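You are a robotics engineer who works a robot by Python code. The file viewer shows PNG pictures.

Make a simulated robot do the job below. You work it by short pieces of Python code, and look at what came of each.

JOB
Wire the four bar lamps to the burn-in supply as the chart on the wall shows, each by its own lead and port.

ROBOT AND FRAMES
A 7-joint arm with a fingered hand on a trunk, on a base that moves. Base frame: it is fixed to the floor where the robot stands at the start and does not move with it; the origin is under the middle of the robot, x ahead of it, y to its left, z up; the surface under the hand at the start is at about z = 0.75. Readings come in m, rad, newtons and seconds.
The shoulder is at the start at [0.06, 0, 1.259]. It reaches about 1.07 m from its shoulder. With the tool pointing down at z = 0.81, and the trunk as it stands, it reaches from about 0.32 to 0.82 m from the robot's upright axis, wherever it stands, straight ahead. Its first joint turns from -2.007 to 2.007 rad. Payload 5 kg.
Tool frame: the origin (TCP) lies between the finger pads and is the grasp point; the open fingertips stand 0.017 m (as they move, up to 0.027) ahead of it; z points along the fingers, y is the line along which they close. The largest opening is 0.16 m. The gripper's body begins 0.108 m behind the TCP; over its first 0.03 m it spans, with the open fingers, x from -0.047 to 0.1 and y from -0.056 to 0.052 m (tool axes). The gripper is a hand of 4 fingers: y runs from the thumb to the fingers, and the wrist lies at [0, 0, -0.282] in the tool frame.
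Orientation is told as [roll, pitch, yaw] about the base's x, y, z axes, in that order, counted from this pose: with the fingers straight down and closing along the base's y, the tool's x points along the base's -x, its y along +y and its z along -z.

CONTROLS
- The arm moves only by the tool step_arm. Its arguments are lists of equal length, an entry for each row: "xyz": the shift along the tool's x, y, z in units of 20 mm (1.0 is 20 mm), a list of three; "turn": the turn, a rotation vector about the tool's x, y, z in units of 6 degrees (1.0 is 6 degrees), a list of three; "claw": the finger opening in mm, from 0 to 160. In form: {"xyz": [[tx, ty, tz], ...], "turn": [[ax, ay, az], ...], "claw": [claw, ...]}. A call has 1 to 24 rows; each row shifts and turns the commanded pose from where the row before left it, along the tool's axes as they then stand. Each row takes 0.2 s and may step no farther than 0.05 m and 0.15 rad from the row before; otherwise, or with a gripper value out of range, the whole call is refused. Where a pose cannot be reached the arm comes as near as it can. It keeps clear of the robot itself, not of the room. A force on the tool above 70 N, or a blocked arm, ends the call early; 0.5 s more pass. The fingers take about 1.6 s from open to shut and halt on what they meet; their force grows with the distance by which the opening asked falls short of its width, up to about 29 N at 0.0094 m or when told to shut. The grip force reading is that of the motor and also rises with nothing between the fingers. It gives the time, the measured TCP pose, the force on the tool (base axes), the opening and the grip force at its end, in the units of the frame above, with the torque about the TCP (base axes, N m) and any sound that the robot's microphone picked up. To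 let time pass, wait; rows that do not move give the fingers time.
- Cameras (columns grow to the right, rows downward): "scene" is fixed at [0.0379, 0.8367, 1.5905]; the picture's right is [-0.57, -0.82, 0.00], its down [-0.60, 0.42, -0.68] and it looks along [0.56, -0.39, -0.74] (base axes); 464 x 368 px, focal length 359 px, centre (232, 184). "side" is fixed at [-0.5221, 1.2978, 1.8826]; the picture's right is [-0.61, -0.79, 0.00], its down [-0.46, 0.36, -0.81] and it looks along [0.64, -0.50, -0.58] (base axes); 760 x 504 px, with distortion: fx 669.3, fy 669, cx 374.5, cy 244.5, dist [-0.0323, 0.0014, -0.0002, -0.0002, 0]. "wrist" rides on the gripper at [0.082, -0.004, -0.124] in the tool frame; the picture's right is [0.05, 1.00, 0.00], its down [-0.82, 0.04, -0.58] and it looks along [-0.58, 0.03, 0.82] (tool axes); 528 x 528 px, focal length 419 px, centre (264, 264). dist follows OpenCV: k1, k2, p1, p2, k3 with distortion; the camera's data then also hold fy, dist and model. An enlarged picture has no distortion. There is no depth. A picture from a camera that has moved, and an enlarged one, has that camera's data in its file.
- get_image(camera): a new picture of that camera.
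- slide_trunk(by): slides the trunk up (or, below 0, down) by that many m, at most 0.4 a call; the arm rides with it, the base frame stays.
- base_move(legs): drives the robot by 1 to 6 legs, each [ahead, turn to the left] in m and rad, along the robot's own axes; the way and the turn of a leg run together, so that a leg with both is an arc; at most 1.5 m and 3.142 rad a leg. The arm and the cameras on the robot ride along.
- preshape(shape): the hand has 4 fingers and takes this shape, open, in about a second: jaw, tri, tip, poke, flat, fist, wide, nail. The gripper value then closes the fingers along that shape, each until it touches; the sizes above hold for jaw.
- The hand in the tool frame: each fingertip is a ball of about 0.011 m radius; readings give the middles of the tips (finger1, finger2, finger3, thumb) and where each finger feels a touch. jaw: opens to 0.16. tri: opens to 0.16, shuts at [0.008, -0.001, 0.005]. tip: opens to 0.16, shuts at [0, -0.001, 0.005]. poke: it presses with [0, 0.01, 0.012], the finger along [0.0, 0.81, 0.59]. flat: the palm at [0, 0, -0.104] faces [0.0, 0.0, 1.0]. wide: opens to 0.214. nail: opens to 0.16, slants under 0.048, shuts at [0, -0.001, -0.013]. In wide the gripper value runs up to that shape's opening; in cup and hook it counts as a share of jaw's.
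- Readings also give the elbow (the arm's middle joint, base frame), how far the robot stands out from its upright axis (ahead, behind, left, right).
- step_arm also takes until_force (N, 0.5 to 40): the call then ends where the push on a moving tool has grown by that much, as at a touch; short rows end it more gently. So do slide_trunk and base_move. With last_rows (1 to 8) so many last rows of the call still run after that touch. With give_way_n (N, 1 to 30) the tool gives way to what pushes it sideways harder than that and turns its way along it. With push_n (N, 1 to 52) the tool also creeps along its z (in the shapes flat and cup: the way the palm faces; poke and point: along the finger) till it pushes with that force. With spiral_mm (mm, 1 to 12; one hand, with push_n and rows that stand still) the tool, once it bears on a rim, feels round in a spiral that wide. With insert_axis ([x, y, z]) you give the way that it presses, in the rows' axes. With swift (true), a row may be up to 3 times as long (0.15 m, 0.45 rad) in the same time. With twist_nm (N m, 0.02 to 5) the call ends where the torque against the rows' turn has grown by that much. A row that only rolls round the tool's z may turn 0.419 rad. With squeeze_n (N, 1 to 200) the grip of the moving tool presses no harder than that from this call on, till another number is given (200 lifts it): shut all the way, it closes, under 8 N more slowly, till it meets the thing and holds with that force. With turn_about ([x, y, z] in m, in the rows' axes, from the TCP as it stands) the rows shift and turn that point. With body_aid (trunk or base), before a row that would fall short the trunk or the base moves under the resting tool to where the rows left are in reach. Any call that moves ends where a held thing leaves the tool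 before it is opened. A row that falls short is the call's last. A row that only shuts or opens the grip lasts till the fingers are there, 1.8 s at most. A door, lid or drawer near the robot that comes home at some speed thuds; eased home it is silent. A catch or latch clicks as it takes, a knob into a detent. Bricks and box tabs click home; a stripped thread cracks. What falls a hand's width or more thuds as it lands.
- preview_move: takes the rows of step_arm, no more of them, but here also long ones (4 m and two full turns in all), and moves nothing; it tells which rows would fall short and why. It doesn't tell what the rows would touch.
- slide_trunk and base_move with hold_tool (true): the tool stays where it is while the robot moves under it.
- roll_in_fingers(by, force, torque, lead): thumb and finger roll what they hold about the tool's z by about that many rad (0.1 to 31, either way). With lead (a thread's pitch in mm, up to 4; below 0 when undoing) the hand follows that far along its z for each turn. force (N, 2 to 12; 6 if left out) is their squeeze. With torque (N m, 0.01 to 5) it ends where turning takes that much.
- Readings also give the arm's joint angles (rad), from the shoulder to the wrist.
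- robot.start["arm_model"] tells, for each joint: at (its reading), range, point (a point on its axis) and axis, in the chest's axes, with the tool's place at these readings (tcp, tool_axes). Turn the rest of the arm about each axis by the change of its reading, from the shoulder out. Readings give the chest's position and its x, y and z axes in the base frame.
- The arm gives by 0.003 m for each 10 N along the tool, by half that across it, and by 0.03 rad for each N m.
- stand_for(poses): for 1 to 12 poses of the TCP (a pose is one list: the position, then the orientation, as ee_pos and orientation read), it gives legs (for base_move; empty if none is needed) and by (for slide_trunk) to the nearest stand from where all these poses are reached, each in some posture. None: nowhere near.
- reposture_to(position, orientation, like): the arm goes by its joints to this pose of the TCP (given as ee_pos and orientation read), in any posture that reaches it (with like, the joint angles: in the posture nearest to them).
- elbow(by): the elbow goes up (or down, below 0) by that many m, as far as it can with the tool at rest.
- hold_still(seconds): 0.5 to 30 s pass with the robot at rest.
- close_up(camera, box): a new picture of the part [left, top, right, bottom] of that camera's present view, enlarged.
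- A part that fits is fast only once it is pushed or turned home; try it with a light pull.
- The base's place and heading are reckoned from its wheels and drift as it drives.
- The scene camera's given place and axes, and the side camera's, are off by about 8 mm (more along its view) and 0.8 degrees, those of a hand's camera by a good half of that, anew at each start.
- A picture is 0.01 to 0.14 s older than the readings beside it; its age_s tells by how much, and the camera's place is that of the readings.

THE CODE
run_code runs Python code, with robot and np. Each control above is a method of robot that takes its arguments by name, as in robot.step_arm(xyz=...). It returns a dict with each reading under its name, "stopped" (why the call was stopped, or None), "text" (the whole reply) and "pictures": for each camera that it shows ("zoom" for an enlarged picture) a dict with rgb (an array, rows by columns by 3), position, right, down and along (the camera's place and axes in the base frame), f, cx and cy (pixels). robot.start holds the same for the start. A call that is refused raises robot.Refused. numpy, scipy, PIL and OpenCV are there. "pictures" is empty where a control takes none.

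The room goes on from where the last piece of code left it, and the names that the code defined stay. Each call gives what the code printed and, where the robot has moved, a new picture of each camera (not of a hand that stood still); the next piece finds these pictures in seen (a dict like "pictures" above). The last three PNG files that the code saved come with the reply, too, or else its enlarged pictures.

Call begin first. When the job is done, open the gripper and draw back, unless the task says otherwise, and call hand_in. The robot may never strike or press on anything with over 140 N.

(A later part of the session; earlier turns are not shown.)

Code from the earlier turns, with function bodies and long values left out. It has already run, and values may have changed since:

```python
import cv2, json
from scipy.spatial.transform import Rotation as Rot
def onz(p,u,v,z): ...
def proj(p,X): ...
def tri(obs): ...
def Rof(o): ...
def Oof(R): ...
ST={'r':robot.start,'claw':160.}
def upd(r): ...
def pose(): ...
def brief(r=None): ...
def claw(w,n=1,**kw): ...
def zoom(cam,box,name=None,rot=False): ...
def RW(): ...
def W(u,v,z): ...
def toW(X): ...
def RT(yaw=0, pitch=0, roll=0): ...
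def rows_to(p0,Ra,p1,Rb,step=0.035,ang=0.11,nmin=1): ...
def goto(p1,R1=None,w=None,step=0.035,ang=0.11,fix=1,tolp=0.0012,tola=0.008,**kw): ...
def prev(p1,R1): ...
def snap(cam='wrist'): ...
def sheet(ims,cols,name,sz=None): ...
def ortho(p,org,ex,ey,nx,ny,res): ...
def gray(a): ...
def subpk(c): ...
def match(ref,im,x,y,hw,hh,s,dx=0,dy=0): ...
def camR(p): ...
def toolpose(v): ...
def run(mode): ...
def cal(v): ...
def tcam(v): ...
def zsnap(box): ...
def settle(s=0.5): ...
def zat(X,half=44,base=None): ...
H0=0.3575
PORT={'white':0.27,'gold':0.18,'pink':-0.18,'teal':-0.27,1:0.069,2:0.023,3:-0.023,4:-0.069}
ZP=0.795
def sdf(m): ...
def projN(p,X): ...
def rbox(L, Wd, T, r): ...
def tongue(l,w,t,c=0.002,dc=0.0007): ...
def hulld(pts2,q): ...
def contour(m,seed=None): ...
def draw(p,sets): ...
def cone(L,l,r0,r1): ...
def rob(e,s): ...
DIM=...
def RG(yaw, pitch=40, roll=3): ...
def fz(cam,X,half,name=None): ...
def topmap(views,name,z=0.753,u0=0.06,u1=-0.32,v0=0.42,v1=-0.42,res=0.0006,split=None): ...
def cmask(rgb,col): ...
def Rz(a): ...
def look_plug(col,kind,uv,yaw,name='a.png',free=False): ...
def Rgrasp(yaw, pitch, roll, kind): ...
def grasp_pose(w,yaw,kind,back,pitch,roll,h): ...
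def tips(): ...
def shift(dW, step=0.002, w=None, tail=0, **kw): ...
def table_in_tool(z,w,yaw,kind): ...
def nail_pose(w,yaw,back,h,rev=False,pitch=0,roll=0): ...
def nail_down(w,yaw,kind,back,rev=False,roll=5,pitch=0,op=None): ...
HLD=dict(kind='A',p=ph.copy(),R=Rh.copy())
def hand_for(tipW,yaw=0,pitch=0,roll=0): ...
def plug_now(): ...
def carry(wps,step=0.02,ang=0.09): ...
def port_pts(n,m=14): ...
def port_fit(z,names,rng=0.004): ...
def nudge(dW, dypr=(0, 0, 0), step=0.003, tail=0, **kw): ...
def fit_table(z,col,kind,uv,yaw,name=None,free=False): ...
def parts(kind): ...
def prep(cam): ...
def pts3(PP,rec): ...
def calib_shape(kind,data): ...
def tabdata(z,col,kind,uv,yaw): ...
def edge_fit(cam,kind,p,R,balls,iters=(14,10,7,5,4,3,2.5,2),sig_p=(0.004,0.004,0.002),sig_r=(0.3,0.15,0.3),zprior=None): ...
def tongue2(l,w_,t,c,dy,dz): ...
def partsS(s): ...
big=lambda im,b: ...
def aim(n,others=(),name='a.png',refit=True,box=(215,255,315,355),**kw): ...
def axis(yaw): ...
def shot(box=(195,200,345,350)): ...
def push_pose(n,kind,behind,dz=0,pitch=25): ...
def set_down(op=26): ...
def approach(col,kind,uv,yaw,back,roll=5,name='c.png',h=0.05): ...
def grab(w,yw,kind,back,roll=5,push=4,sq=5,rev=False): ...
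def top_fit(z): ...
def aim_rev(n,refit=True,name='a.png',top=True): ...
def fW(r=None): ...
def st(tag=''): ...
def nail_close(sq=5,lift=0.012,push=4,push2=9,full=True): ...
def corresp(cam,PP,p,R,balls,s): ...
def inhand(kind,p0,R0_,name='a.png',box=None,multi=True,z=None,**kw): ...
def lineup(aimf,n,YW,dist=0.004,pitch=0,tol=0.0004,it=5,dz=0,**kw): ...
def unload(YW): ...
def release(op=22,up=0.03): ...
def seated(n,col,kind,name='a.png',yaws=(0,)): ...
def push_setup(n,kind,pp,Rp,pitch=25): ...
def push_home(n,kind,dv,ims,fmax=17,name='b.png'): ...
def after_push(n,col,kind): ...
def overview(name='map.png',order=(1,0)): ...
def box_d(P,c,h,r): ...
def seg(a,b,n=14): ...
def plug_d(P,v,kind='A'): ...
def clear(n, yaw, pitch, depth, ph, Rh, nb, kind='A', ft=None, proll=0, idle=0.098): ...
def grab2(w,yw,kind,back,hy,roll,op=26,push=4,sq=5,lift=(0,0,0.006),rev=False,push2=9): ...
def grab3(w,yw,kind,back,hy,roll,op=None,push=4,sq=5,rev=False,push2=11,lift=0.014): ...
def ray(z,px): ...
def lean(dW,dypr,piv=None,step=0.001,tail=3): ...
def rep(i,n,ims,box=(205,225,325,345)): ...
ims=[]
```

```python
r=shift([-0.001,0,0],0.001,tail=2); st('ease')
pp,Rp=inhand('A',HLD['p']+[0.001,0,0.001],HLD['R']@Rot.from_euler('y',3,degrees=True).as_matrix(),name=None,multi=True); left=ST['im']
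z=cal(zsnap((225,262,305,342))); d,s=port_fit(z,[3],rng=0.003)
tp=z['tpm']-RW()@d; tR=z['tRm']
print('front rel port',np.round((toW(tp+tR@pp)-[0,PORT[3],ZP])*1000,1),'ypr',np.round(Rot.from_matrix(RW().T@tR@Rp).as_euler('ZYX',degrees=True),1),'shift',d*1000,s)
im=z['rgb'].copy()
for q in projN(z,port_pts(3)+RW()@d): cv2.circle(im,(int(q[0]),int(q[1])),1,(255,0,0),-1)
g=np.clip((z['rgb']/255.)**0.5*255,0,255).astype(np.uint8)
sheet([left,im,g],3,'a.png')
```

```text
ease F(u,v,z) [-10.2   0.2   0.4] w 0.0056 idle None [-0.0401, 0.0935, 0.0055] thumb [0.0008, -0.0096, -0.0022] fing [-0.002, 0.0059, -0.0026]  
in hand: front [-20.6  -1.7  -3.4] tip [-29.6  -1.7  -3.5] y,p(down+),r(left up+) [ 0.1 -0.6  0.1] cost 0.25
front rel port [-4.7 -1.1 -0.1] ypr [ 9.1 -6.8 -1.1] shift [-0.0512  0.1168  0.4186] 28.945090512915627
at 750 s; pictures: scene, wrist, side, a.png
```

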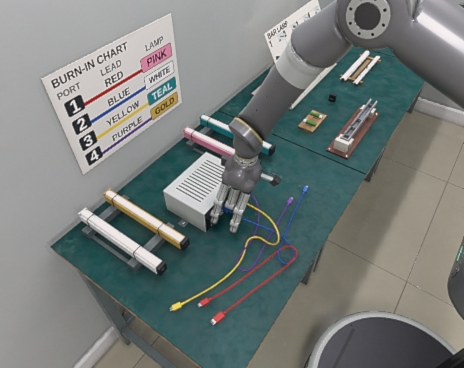

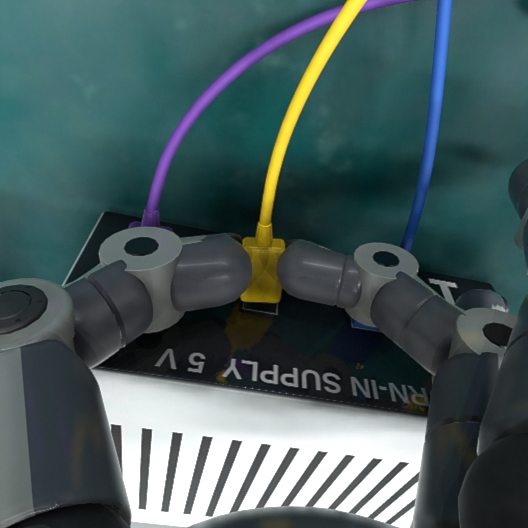

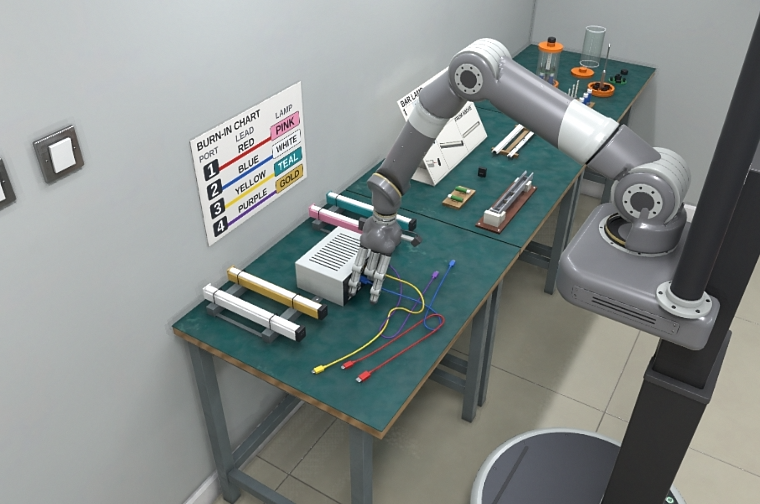

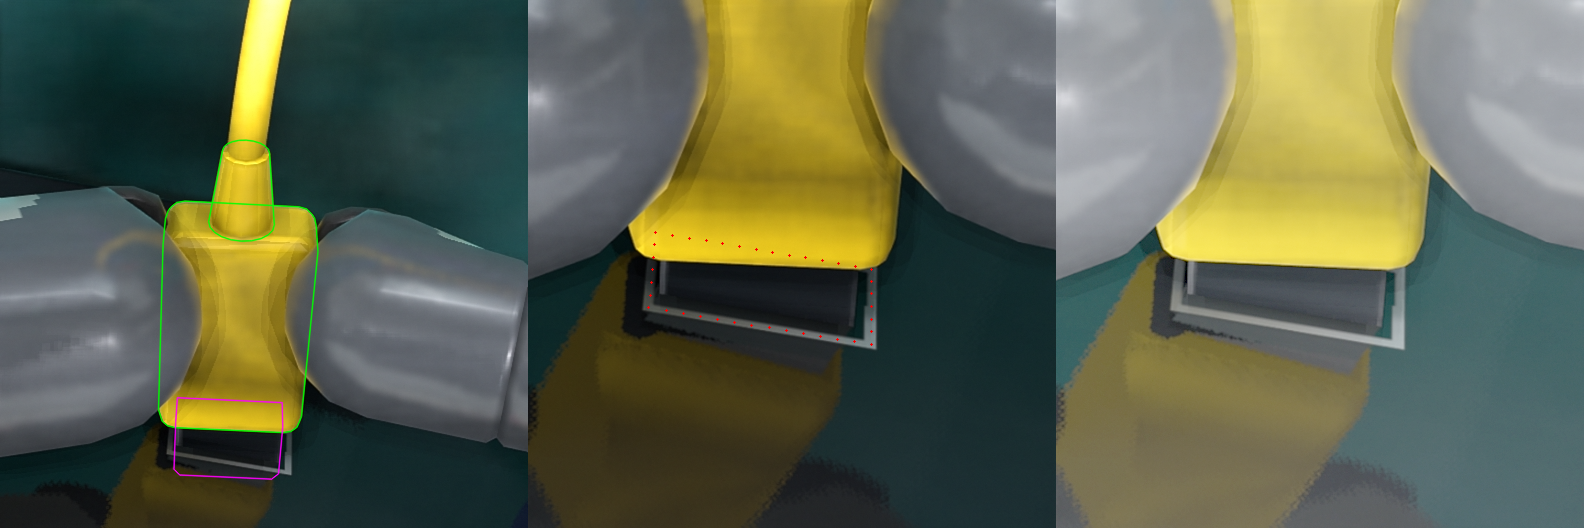

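```python
HLD['p'],HLD['R']=pp,Rp
def depth_now(n,box=(225,262,305,342),refit=True):
    k=HLD['kind']
    if refit: HLD['p'],HLD['R']=inhand(k,HLD['p'],HLD['R'],name=None,multi=False)
    z=cal(zsnap(box)); d,s=port_fit(z,[n],rng=0.003); tp=z['tpm']-RW()@d; tR=z['tRm']
    f=toW(tp+tR@HLD['p'])-[0,PORT[n],ZP]
    print('  front rel port',np.round(f*1000,1),'ypr',np.round(Rot.from_matrix(RW().T@tR@HLD['R']).as_euler('ZYX',degrees=True),1),'score %.0f'%s)
    return z['rgb']
ims=[]
r=nudge([0,0,0.0007],(0.7,2.7,0),step=0.001,tail=3); st('level'); print(ST['r']['ft_torque']); ims.append(depth_now(3))
r=nudge([0.001,0,0.0007],(0,0,0),step=0.001,tail=3); st('push'); print(ST['r']['ft_torque']); ims.append(depth_now(3))
if abs(fW()[0])<11.5:
    r=nudge([0.001,0,0.0005],(0,0,0),step=0.001,tail=3); st('push'); print(ST['r']['ft_torque']); ims.append(depth_now(3))
sheet(ims,3,'b.png')
```

```text
level F(u,v,z) [-11.   -0.   -0.9] w 0.0056 idle None [-0.0407, 0.0813, -0.0329] thumb [0.0003, -0.0102, -0.0027] fing [-0.0023, 0.0072, -0.0035]  
[-0.04, -0.05, 0.13]
in hand: front [-19.4  -1.9  -4.6] tip [-28.4  -1.9  -4.4] y,p(down+),r(left up+) [-0.1  1.3  0.1] cost 0.29
  front rel port [-6.  -1.6  1.6] ypr [ 9.4 -2.3 -0.5] score 28
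push F(u,v,z) [-12.1  -0.6  -2.3] w 0.0054 idle None [-0.0409, 0.0815, -0.0325] thumb [-0.0008, -0.0092, -0.003] fing [-0.0026, 0.0064, -0.0025]  
[-0.06, -0.08, 0.15]
in hand: front [-19.1  -2.   -4.1] tip [-28.1  -2.   -3.8] y,p(down+),r(left up+) [-0.1  2.3  0.6] cost 0.24
  front rel port [-6.1 -1.6  2. ] ypr [ 9.5 -1.5 -0.1] score 25
at 753 s; pictures: scene, wrist, side, b.png
```

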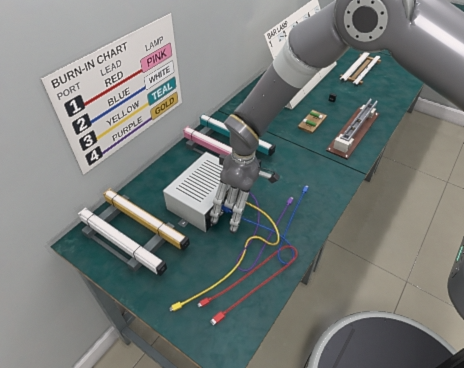

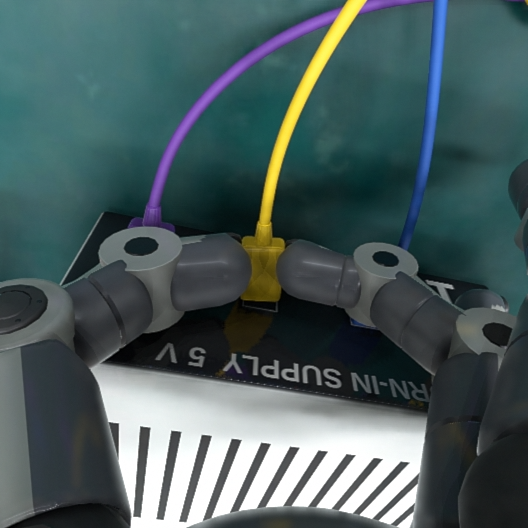

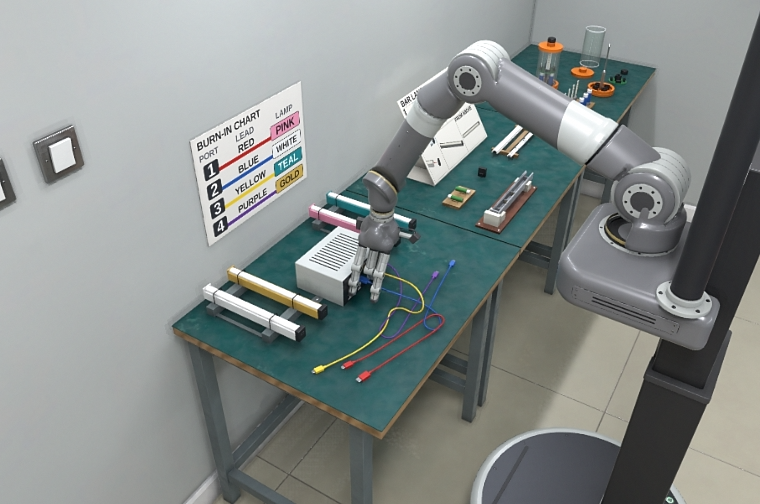

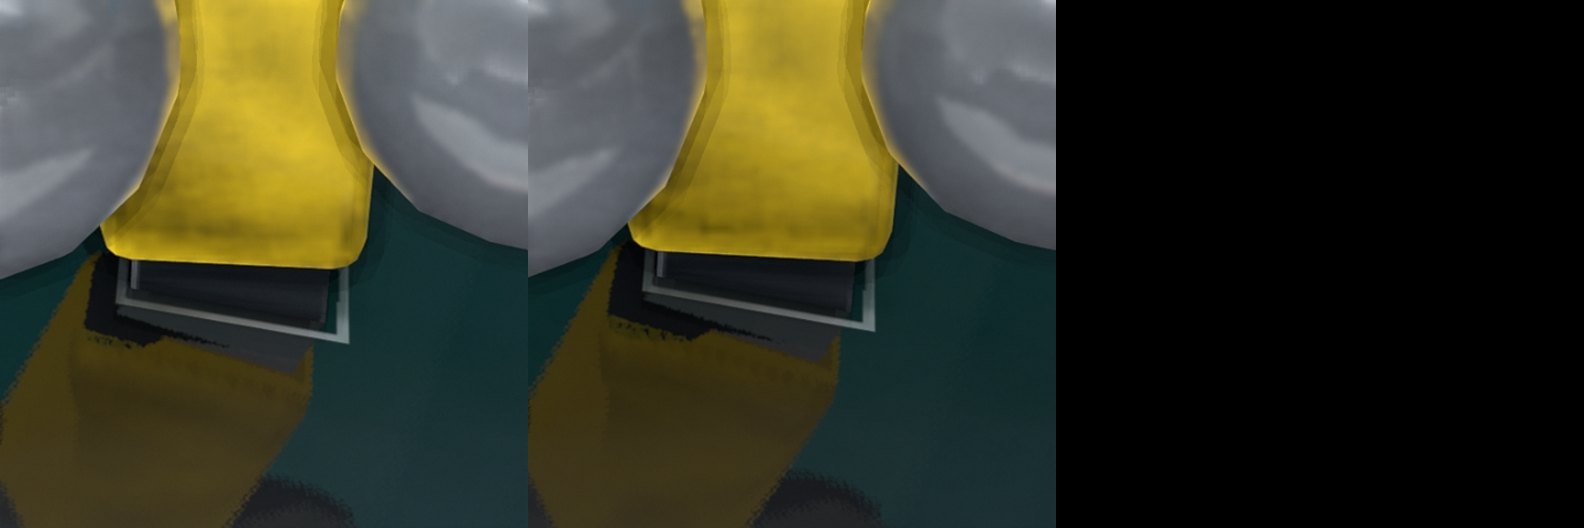

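```python
for i in range(4):
    F=fW()
    if np.linalg.norm(F)<3: break
    r=nudge(np.clip(F*0.0003,-0.0025,0.0025),step=0.001,tail=3); st('unload')
ims=[shot((205,225,325,345))]
r=claw(15,4); st('open'); ims.append(shot((205,225,325,345)))
r=shift([-0.001,0,0.005],0.0015,tail=1); st('up'); ims.append(shot((205,225,325,345)))
r=shift([-0.010,0,0.03],0.006); st('up')
sheet(ims,3,'b.png')
r=goto(W(-0.035,PORT[3],0.86),RG(2,-3,0),w=40,fix=0)
pp,Rp=seated(3,'yellow','A','a.png',yaws=(9,4))
```

```text
unload F(u,v,z) [-7.   0.6 -0.4] w 0.0054 idle None [-0.0418, 0.0808, -0.032] thumb [-0.0014, -0.0101, -0.0029] fing [-0.0023, 0.0062, -0.003]  
unload F(u,v,z) [-1.5 -0.5 -1.5] w 0.0053 idle None [-0.0404, 0.0813, -0.0314] thumb [-0.0009, -0.0101, -0.0029] fing [-0.0019, 0.0063, -0.0027]  
open F(u,v,z) [-1.2 -0.1 -0.5] w 0.0129 idle None [-0.0414, 0.0818, -0.0304] thumb None fing None  
up F(u,v,z) [-1.1 -0.4 -0.1] w 0.0129 idle None [-0.0417, 0.0827, -0.0264] thumb None fing None  
up F(u,v,z) [-0.2  0.2  0.8] w 0.016 idle None None thumb None fing None  
port 3 gap 4.2 mm dv,dz [-0.3  0. ] yaw,pitch [ 9.4 -0.9] port shift [-0.1  0.9  0.5] score 27
at 761 s; pictures: scene, wrist, side, b.png, a.png
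```

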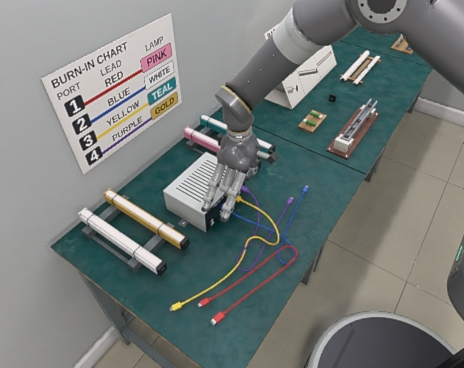

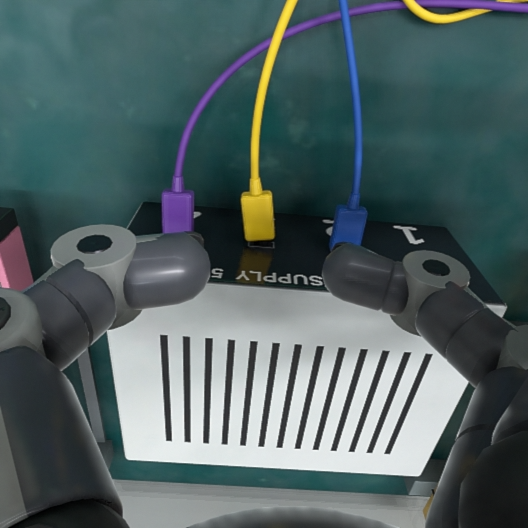

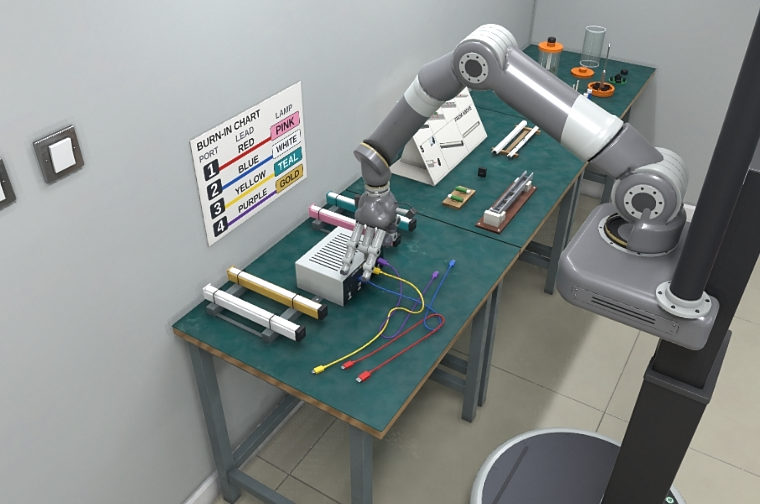

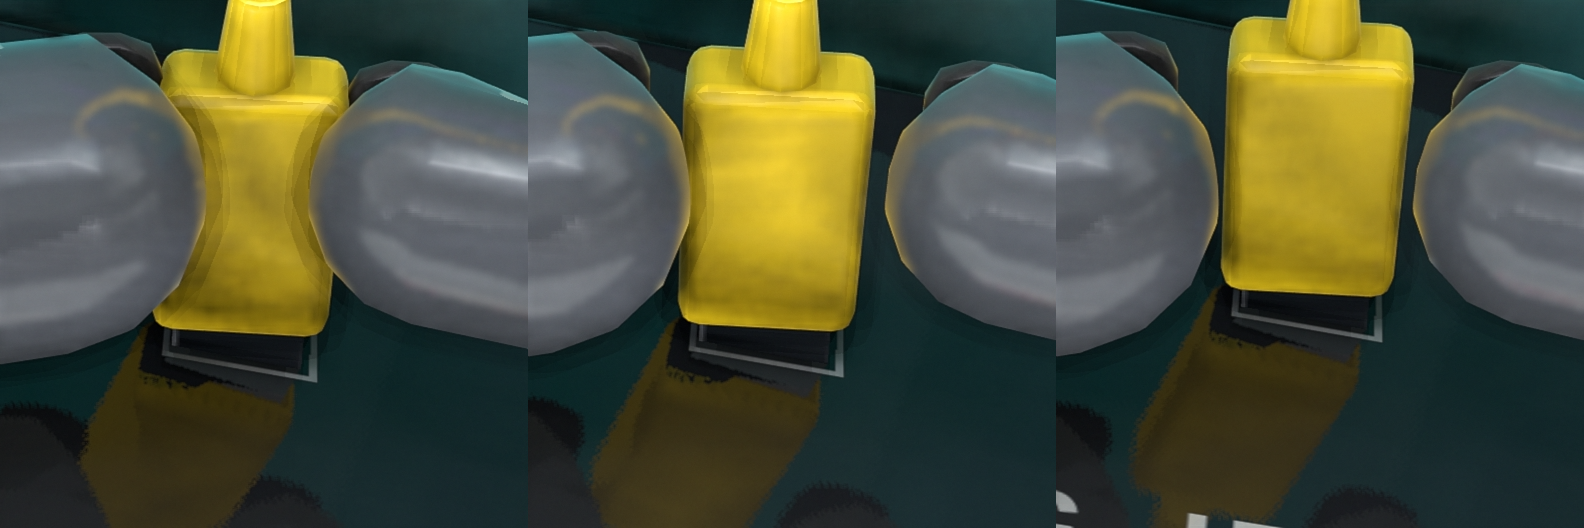

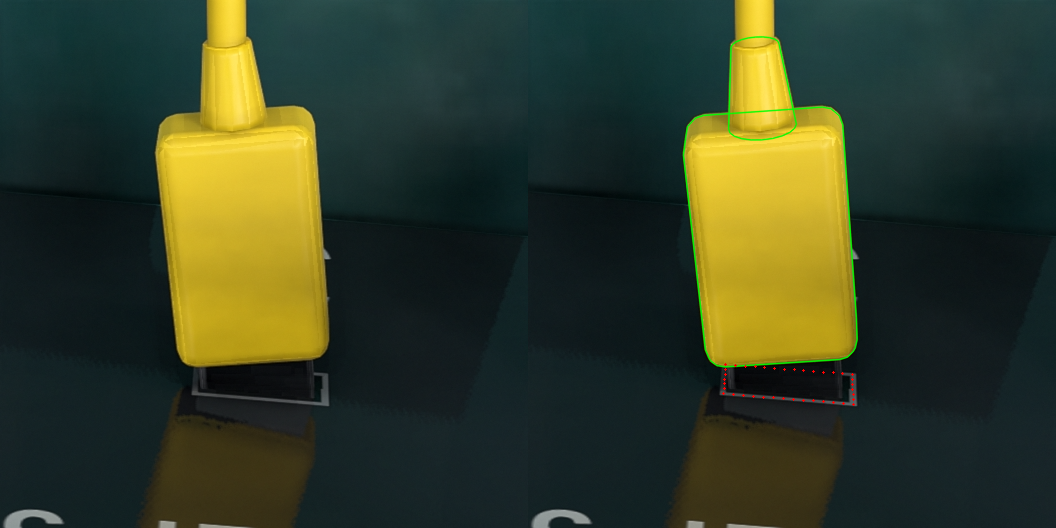

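```python
def push_setup(n,kind,pp,Rp,pitch=28,roll=3.0,op=16,hy=None,gap=5.5):
    c=pp+Rp@[-(DIM[kind]['L']+0.015),0,0]; yaw=np.degrees(np.arctan2(Rp[1,0],Rp[0,0])-H0)
    R=RG(1.5+yaw*0.5 if hy is None else hy,pitch,roll); p=c-R@np.array([0,-0.0005,0.005])
    r=goto(p+[0,0,0.035],R,w=op,fix=0,step=0.02); r=goto(p+[0,0,0.015],R,step=0.01); st('above')
    r=goto(p,R,step=0.003,fix=2,tolp=0.0009); st('down'); print(tips()); ims=[shot((175,170,355,350))]
    r=claw(gap,3); st('closed')
    r=shift(0.010*axis(yaw),0.0007,until_force=3); st('touch'); ims.append(shot((175,170,355,350)))
    return ims,yaw
r=goto(W(-0.07,PORT[3],0.88),RG(4,15,0),w=40,fix=0)
upd(robot.preshape(shape='tip')); claw(13,8)
ims,yaw=push_setup(3,'A',pp,Rp,28,roll=-1,op=13,hy=5)
sheet(ims,2,'b.png')
```

```text
above F(u,v,z) [0.1 0.1 0. ] w 0.0135 idle None None thumb None fing None  
down F(u,v,z) [0.3 0.2 0.4] w 0.0135 idle None None thumb None fing None  
[[-0.091   0.0931  0.7959]
 [-0.0449 -0.0127  0.7932]
 [-0.0377  0.0982  0.8241]
 [-0.0425 -0.0494  0.7959]]
closed F(u,v,z) [-0.1  0.2 -0.1] w 0.0035 idle None None thumb None fing None  
touch F(u,v,z) [-2.2  0.4  0.9] w 0.0021 idle None None thumb [-0.0021, -0.0027, 0.0089] fing [-0.005, 0.0042, 0.0099] stop
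at 777 s; pictures: scene, wrist, side, b.png
```

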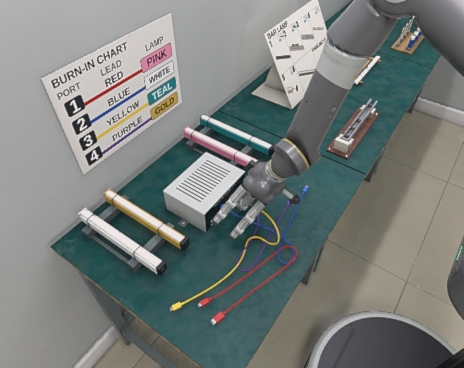

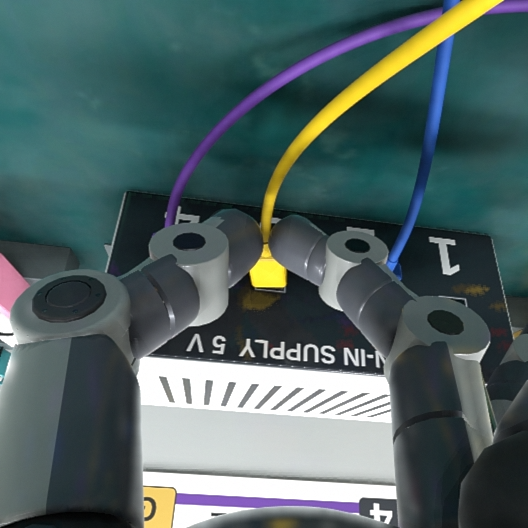

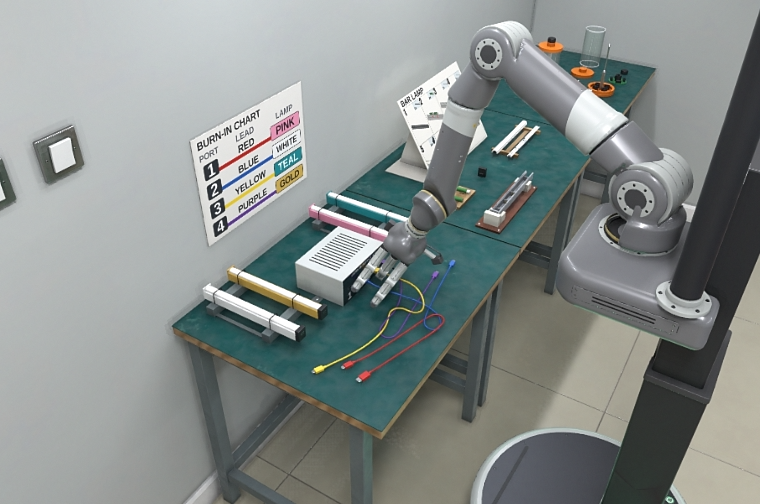

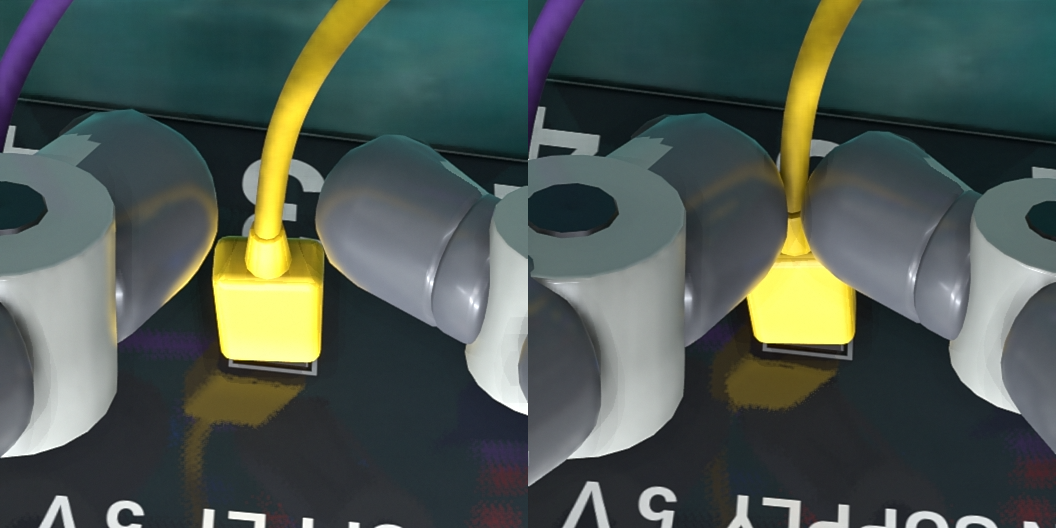

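```python
push_home(3,'A',0.037*np.sin(np.radians(yaw)),ims,fmax=17)
```

```text
0 F(u,v,z) [-3.3 -0.7  0.5] w 0.0023 idle None None thumb [-0.0009, -0.0041, 0.0082] fing [-0.006, 0.0046, 0.0093]  
1 F(u,v,z) [-6.1 -1.4  0.2] w 0.0023 idle None None thumb [-0.0055, -0.0064, 0.0077] fing [-0.0062, 0.0054, 0.0084]  
2 F(u,v,z) [-8.5 -2.6  0.8] w 0.0027 idle None None thumb [-0.0081, -0.009, 0.0075] fing [-0.0039, 0.0047, 0.009]  
3 F(u,v,z) [-10.5  -2.    0.8] w 0.0026 idle None None thumb [-0.0081, -0.0095, 0.0073] fing [-0.0061, 0.0048, 0.0093]  
4 F(u,v,z) [-6.9 -1.5  0.5] w 0.0026 idle None None thumb [-0.0078, -0.0093, 0.0069] fing [-0.0058, 0.0054, 0.0089]  snap
5 F(u,v,z) [-10.4  -2.1   0.4] w 0.0027 idle None None thumb [-0.0074, -0.0091, 0.0071] fing [-0.0057, 0.005, 0.0082]  
6 F(u,v,z) [-12.9  -1.5   1.5] w 0.0033 idle None None thumb [-0.0078, -0.0086, 0.0065] fing [-0.0051, 0.0051, 0.0091]  
7 F(u,v,z) [-16.   -1.4   2. ] w 0.0034 idle None None thumb [-0.0081, -0.0083, 0.0069] fing [-0.0049, 0.0069, 0.009]  
8 F(u,v,z) [-17.7  -0.7   2.4] w 0.0038 idle None None thumb [-0.0072, -0.0079, 0.0063] fing [-0.004, 0.0062, 0.0092]  
snapped True
at 789 s; pictures: scene, wrist, side, b.png
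```

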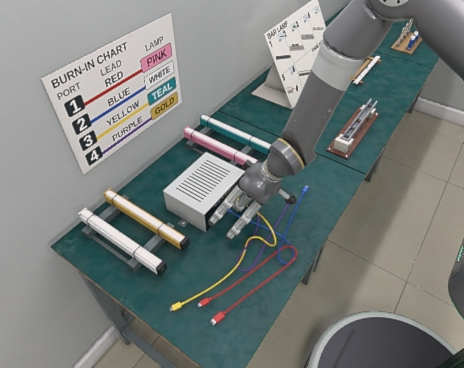

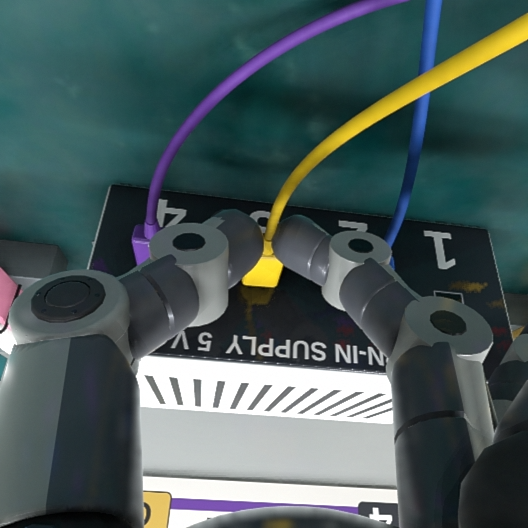

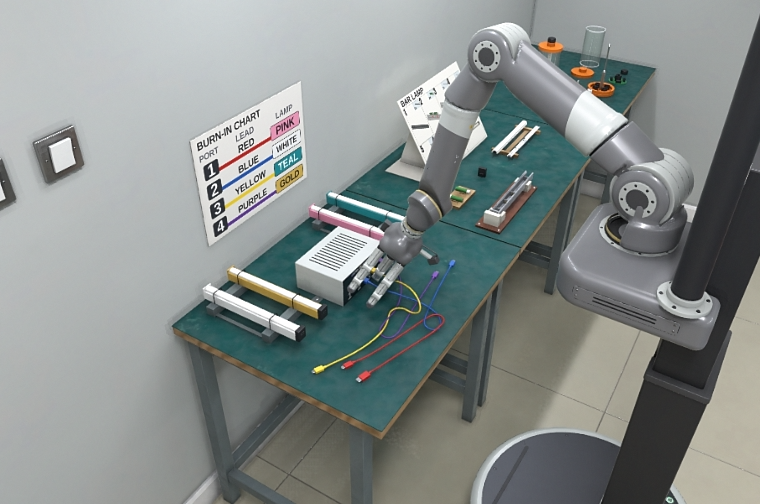

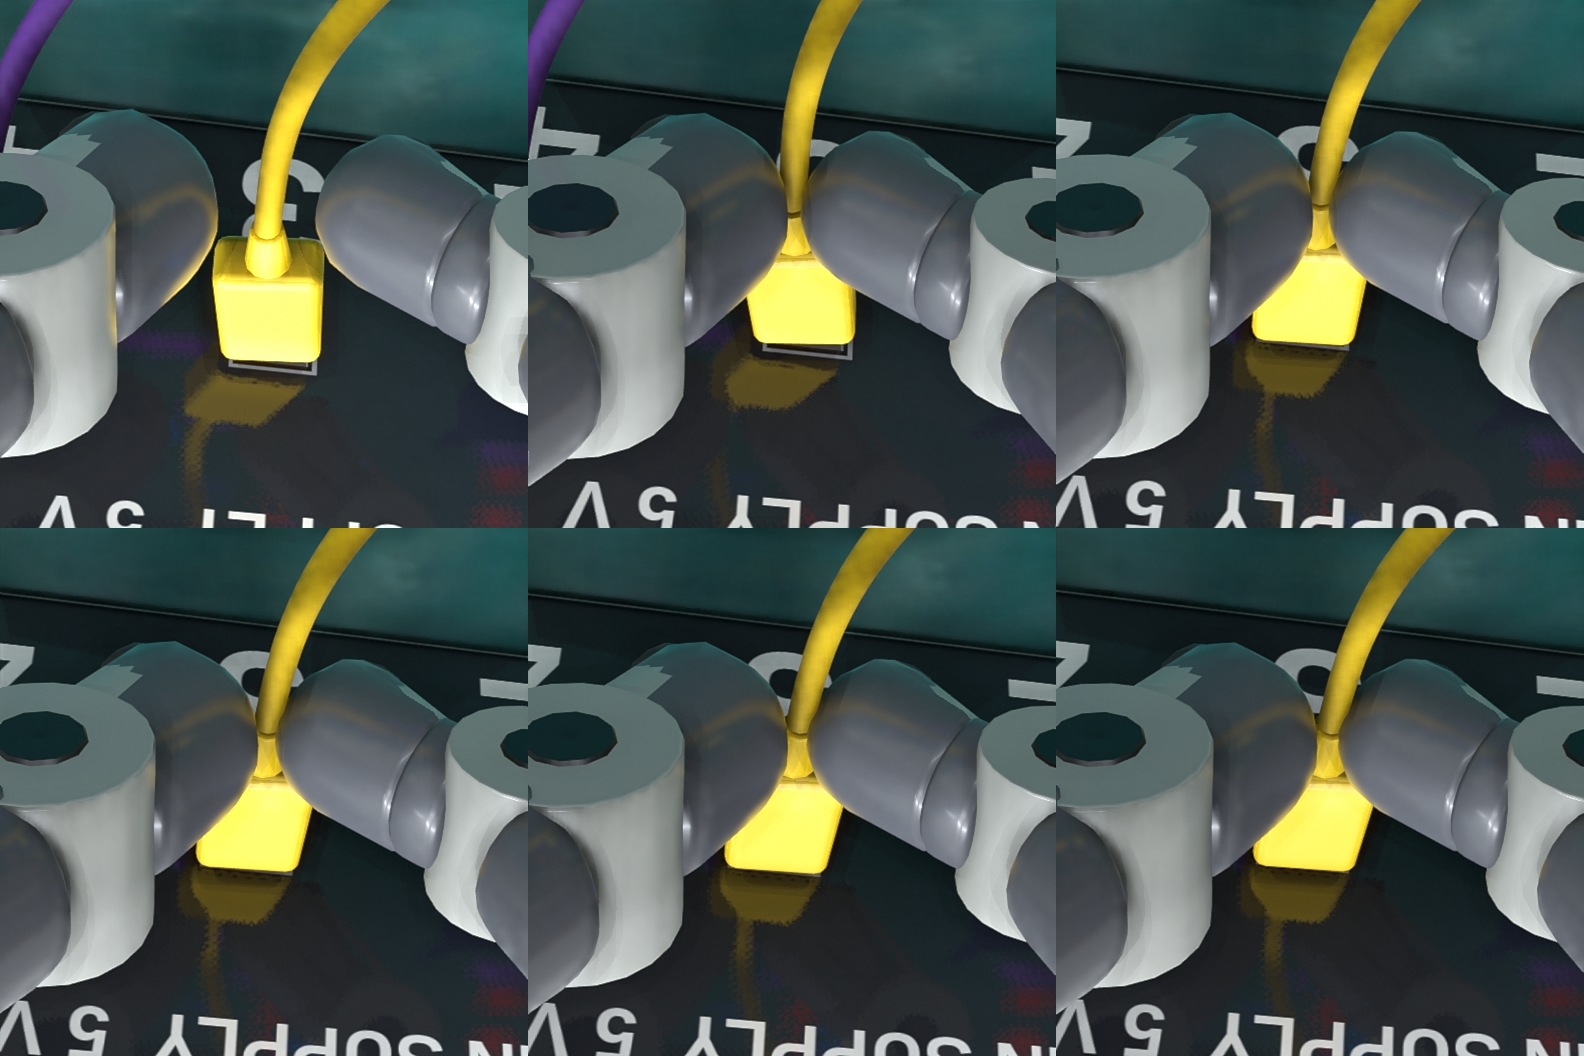

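```python
def after_push(n,col,kind,op=14):
    r=shift([-0.008,0,0],0.002,tail=1); st('back'); r=claw(op,3); r=shift([-0.003,0,0],0.002); r=shift([-0.004,0,0.03],0.005); st('up')
    r=goto(W(-0.035,PORT[n],0.86),RG(0,-3,0),w=60,fix=0)
    return seated(n,col,kind)
after_push(3,'yellow','A')
vs=overview(order=(1,0))
```

```text
back F(u,v,z) [-5.1  0.7  2. ] w 0.0033 idle None None thumb [-0.0083, -0.0081, 0.0068] fing [-0.003, 0.0048, 0.009]  
up F(u,v,z) [-0.7 -0.5  0.3] w 0.0137 idle None None thumb None fing None  
port 3 gap 0.1 mm dv,dz [ 0.1 -0. ] yaw,pitch [ 0.1 -1.2] port shift [-0.1  1.   1.2] score 5
at 801 s; pictures: scene, wrist, side, a.png, map.png
```

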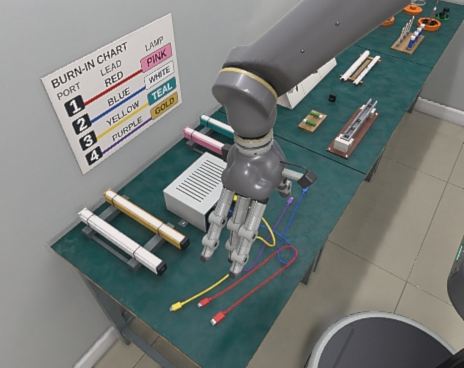

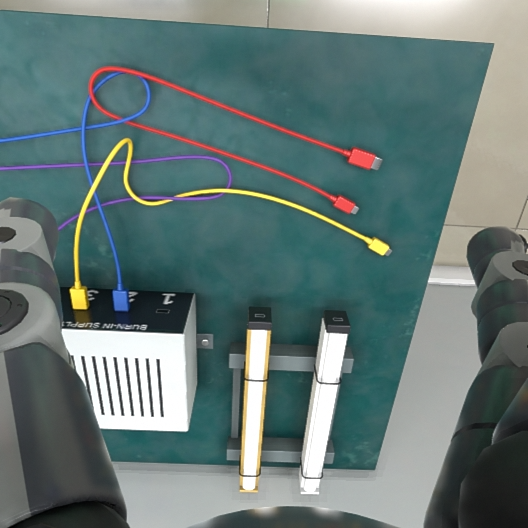

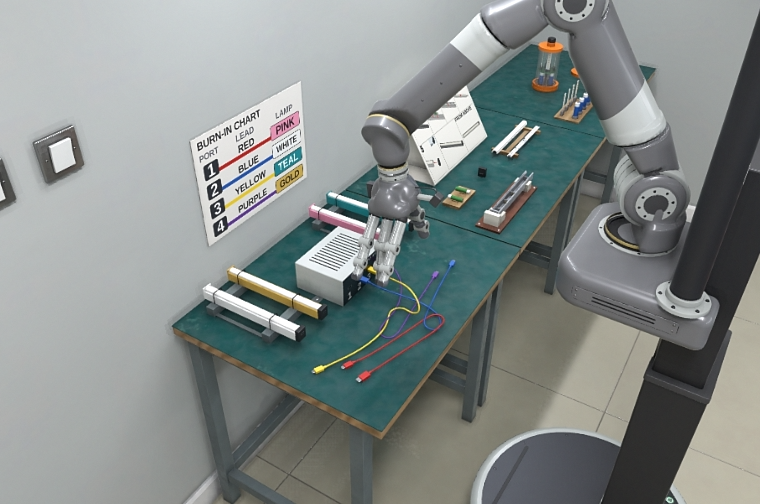

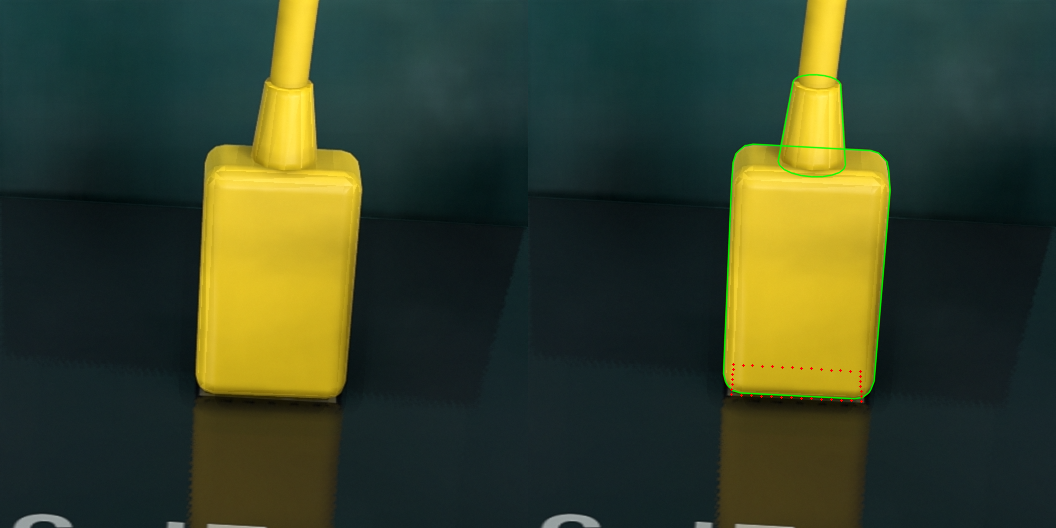

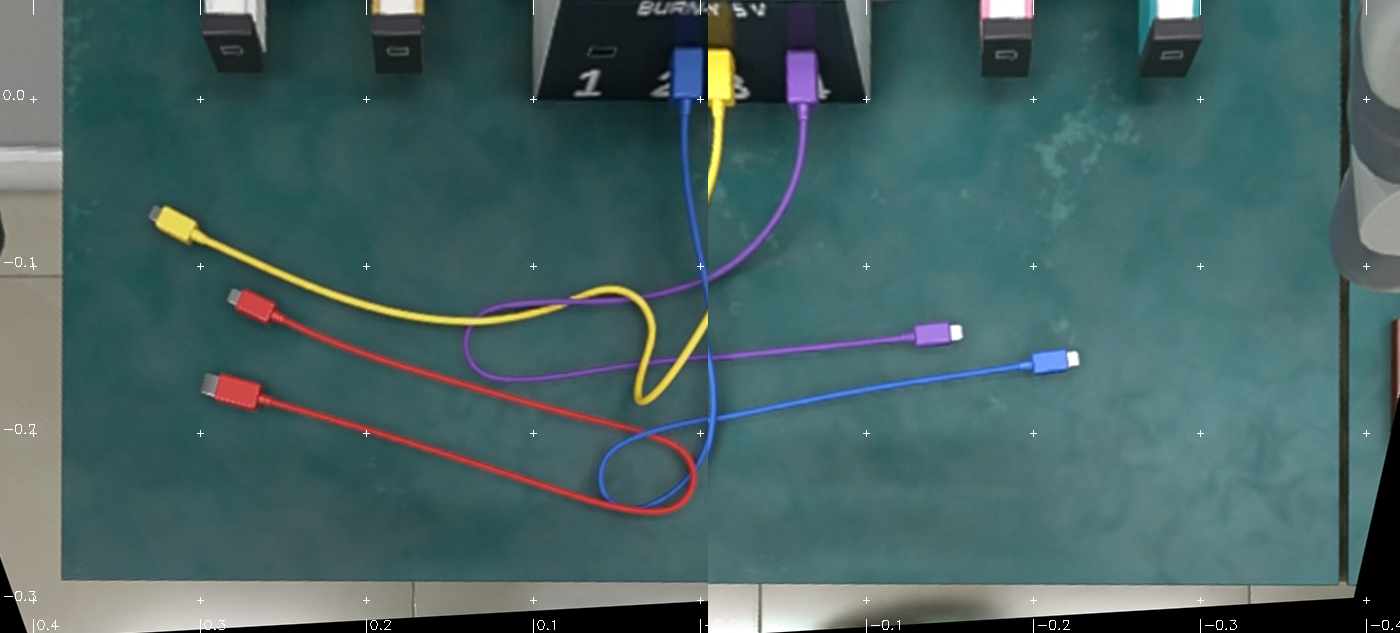

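```python
upd(robot.preshape(shape='nail')); claw(25,8)
r=goto(W(-0.12,0.28,0.90),RT(50,0),w=25,fix=0,step=0.04)
w,yw=approach('yellow','C',(-0.070,0.325),62,0.017,roll=4.5)
grab3(w,yw,'C',0.017,yw,4.5)
```

```text
Traceback (most recent call last):
  File "code56", line 4, in approach
    w,yw,_=look_plug(col,kind,uv,yaw,name)
           ~~~~~~~~~^^^^^^^^^^^^^^^^^^^^^^
  File "code20", line 32, in look_plug
    return fit_table(z,col,kind,uv,yaw,name,free)
  File "code39", line 10, in fit_table
    cen=onz(z,*cs[i],zc); c=contour(m,cs[i]); dist=ndi.distance_transform_edt(lab!=i+1)
  File "code2", line 15, in onz
    o,d=ray(p,u,v); return o+d*(z-o[2])/d[2]
        ~~~^^^^^^^
TypeError: ray() takes 2 positional arguments but 3 were given
at 810 s; pictures: scene, wrist, side, 1117_zoom.png
```

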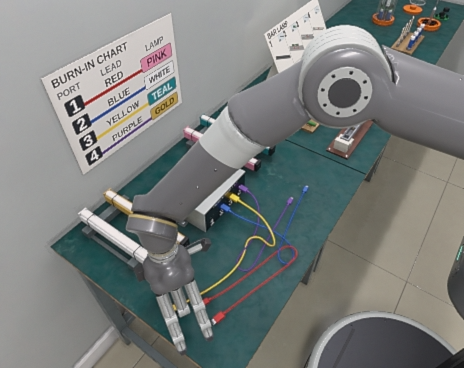

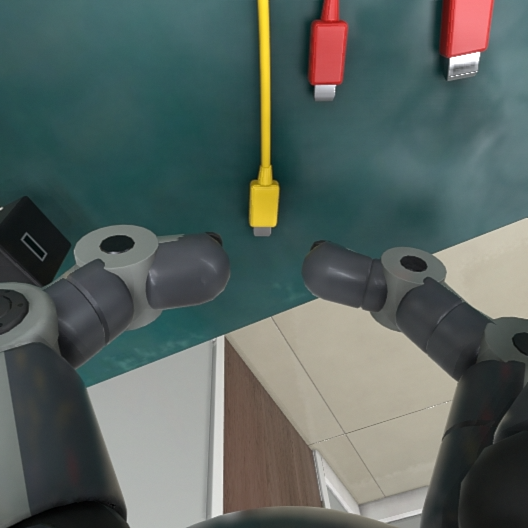

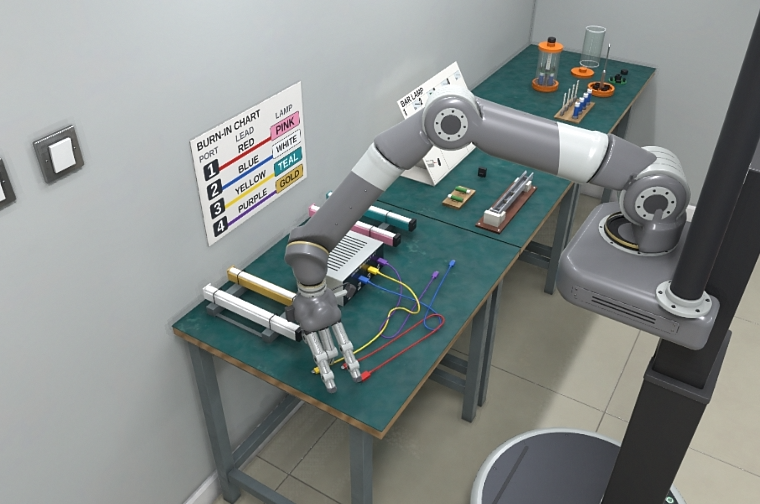

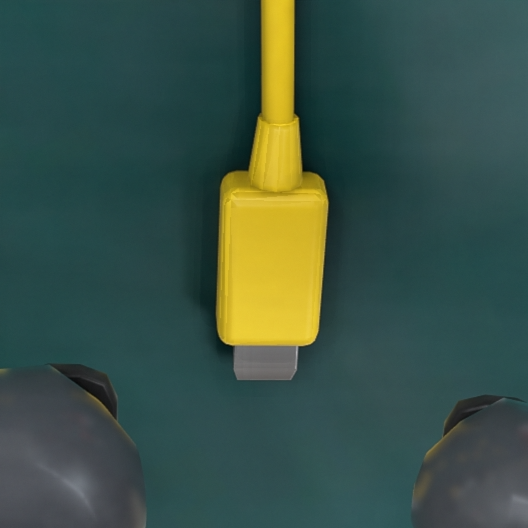

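```python
import linecache,re
src={k:''.join(v[2]) for k,v in linecache.cache.items() if k.startswith('code') and len(v)>2}
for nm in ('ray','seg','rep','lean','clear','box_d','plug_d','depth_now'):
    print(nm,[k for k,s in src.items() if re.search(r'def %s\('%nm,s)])
m=re.search(r'def ray\(.*?(?=\ndef )',src['code2'],re.S); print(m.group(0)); exec(m.group(0))
```

```text
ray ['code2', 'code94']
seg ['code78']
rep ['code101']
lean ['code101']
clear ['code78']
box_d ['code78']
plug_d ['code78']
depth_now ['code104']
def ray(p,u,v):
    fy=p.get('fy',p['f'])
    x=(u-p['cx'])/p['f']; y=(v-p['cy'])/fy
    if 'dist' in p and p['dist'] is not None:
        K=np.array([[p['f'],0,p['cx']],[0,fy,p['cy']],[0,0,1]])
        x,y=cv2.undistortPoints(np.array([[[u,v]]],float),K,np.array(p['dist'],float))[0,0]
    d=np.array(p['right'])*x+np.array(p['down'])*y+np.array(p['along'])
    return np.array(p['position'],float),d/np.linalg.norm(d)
at 810 s; pictures: none, as the robot has not moved
```

```python
w,yw,_=look_plug('yellow','C',(-0.070,0.325),62,'c.png')
grab3(w,yw,'C',0.017,yw,4.5)
```

```text
yellow C front at [-0.0714  0.3238  0.754 ] yaw 62.0 tilt [-0.0001 -0.0001] inliers 200 / 226
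hover F(u,v,z) [-0.8 -0.7 -1.1] w 0.0212 idle None None thumb None fing None  
t 817.9 stop None p [0.4112, 0.7323, 0.7496] o [0.08, -0.001, 1.441] F [0.0, -0.7, 0.3] T [-0.01, 0.0, -0.02] w 0.0213 gf 0.1
    mean force : [0.37, 0.2, -0.01]
    touch : [None, None, None, [-0.0004, -0.024, -0.0017]]
in hand: front [-15.5  -2.   -4.3] tip [-21.9  -2.   -4.3] y,p(down+),r(left up+) [ 0.  0. -5.] cost 0.06
pinch spot in tool [ 1.5431 -1.9772 -4.2746]
closed F(u,v,z) [-0.6 -0.4  3.9] w 0.0083 idle None [-0.0299, 0.1036, 0.0085] thumb [0.0001, -0.0099, -0.0079] fing [0.0005, 0.0054, -0.0083]  
pressed 0.7489 F(u,v,z) [-0.8 -0.9  9.4] w 0.0082 idle [0.0309, 0.1043, 0.0084] [-0.0307, 0.1044, 0.0091] thumb [0.0013, -0.013, -0.0055] fing [0.0003, 0.0046, -0.0089]  
12 N 0.7482 F(u,v,z) [-0.4 -1.6  9.4] w 0.0089 idle None None thumb [0.001, -0.0129, -0.0057] fing [-0.0002, 0.005, -0.0092]  
pressed 0.7479 F(u,v,z) [ 0.  -1.  10.2] w 0.0093 idle None None thumb [0.0007, -0.0128, -0.0057] fing [-0.0004, 0.0047, -0.0089]  
full 0.7479 F(u,v,z) [-0.5 -1.4 11.2] w 0.0093 idle None None thumb [0.0013, -0.0128, -0.0061] fing [0.0001, 0.0056, -0.0092]  
lifted F(u,v,z) [0. 0. 0.] w 0.0016 idle None None thumb [-0.0011, -0.0081, -0.0019] fing [-0.0009, 0.0049, -0.0003]  
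in hand: front [-16.6  -1.8  -1.8] tip [-23.   -1.8  -1.8] y,p(down+),r(left up+) [-0.   0.  -3.9] cost 0.09
[[ 0.0304  0.1003  0.0018]
 [-0.0001  0.012  -0.0112]
 [-0.0302  0.108  -0.0008]
 [ 0.0003 -0.0161 -0.0132]]
at 832 s; pictures: scene, wrist, side, c.png, a.png
```

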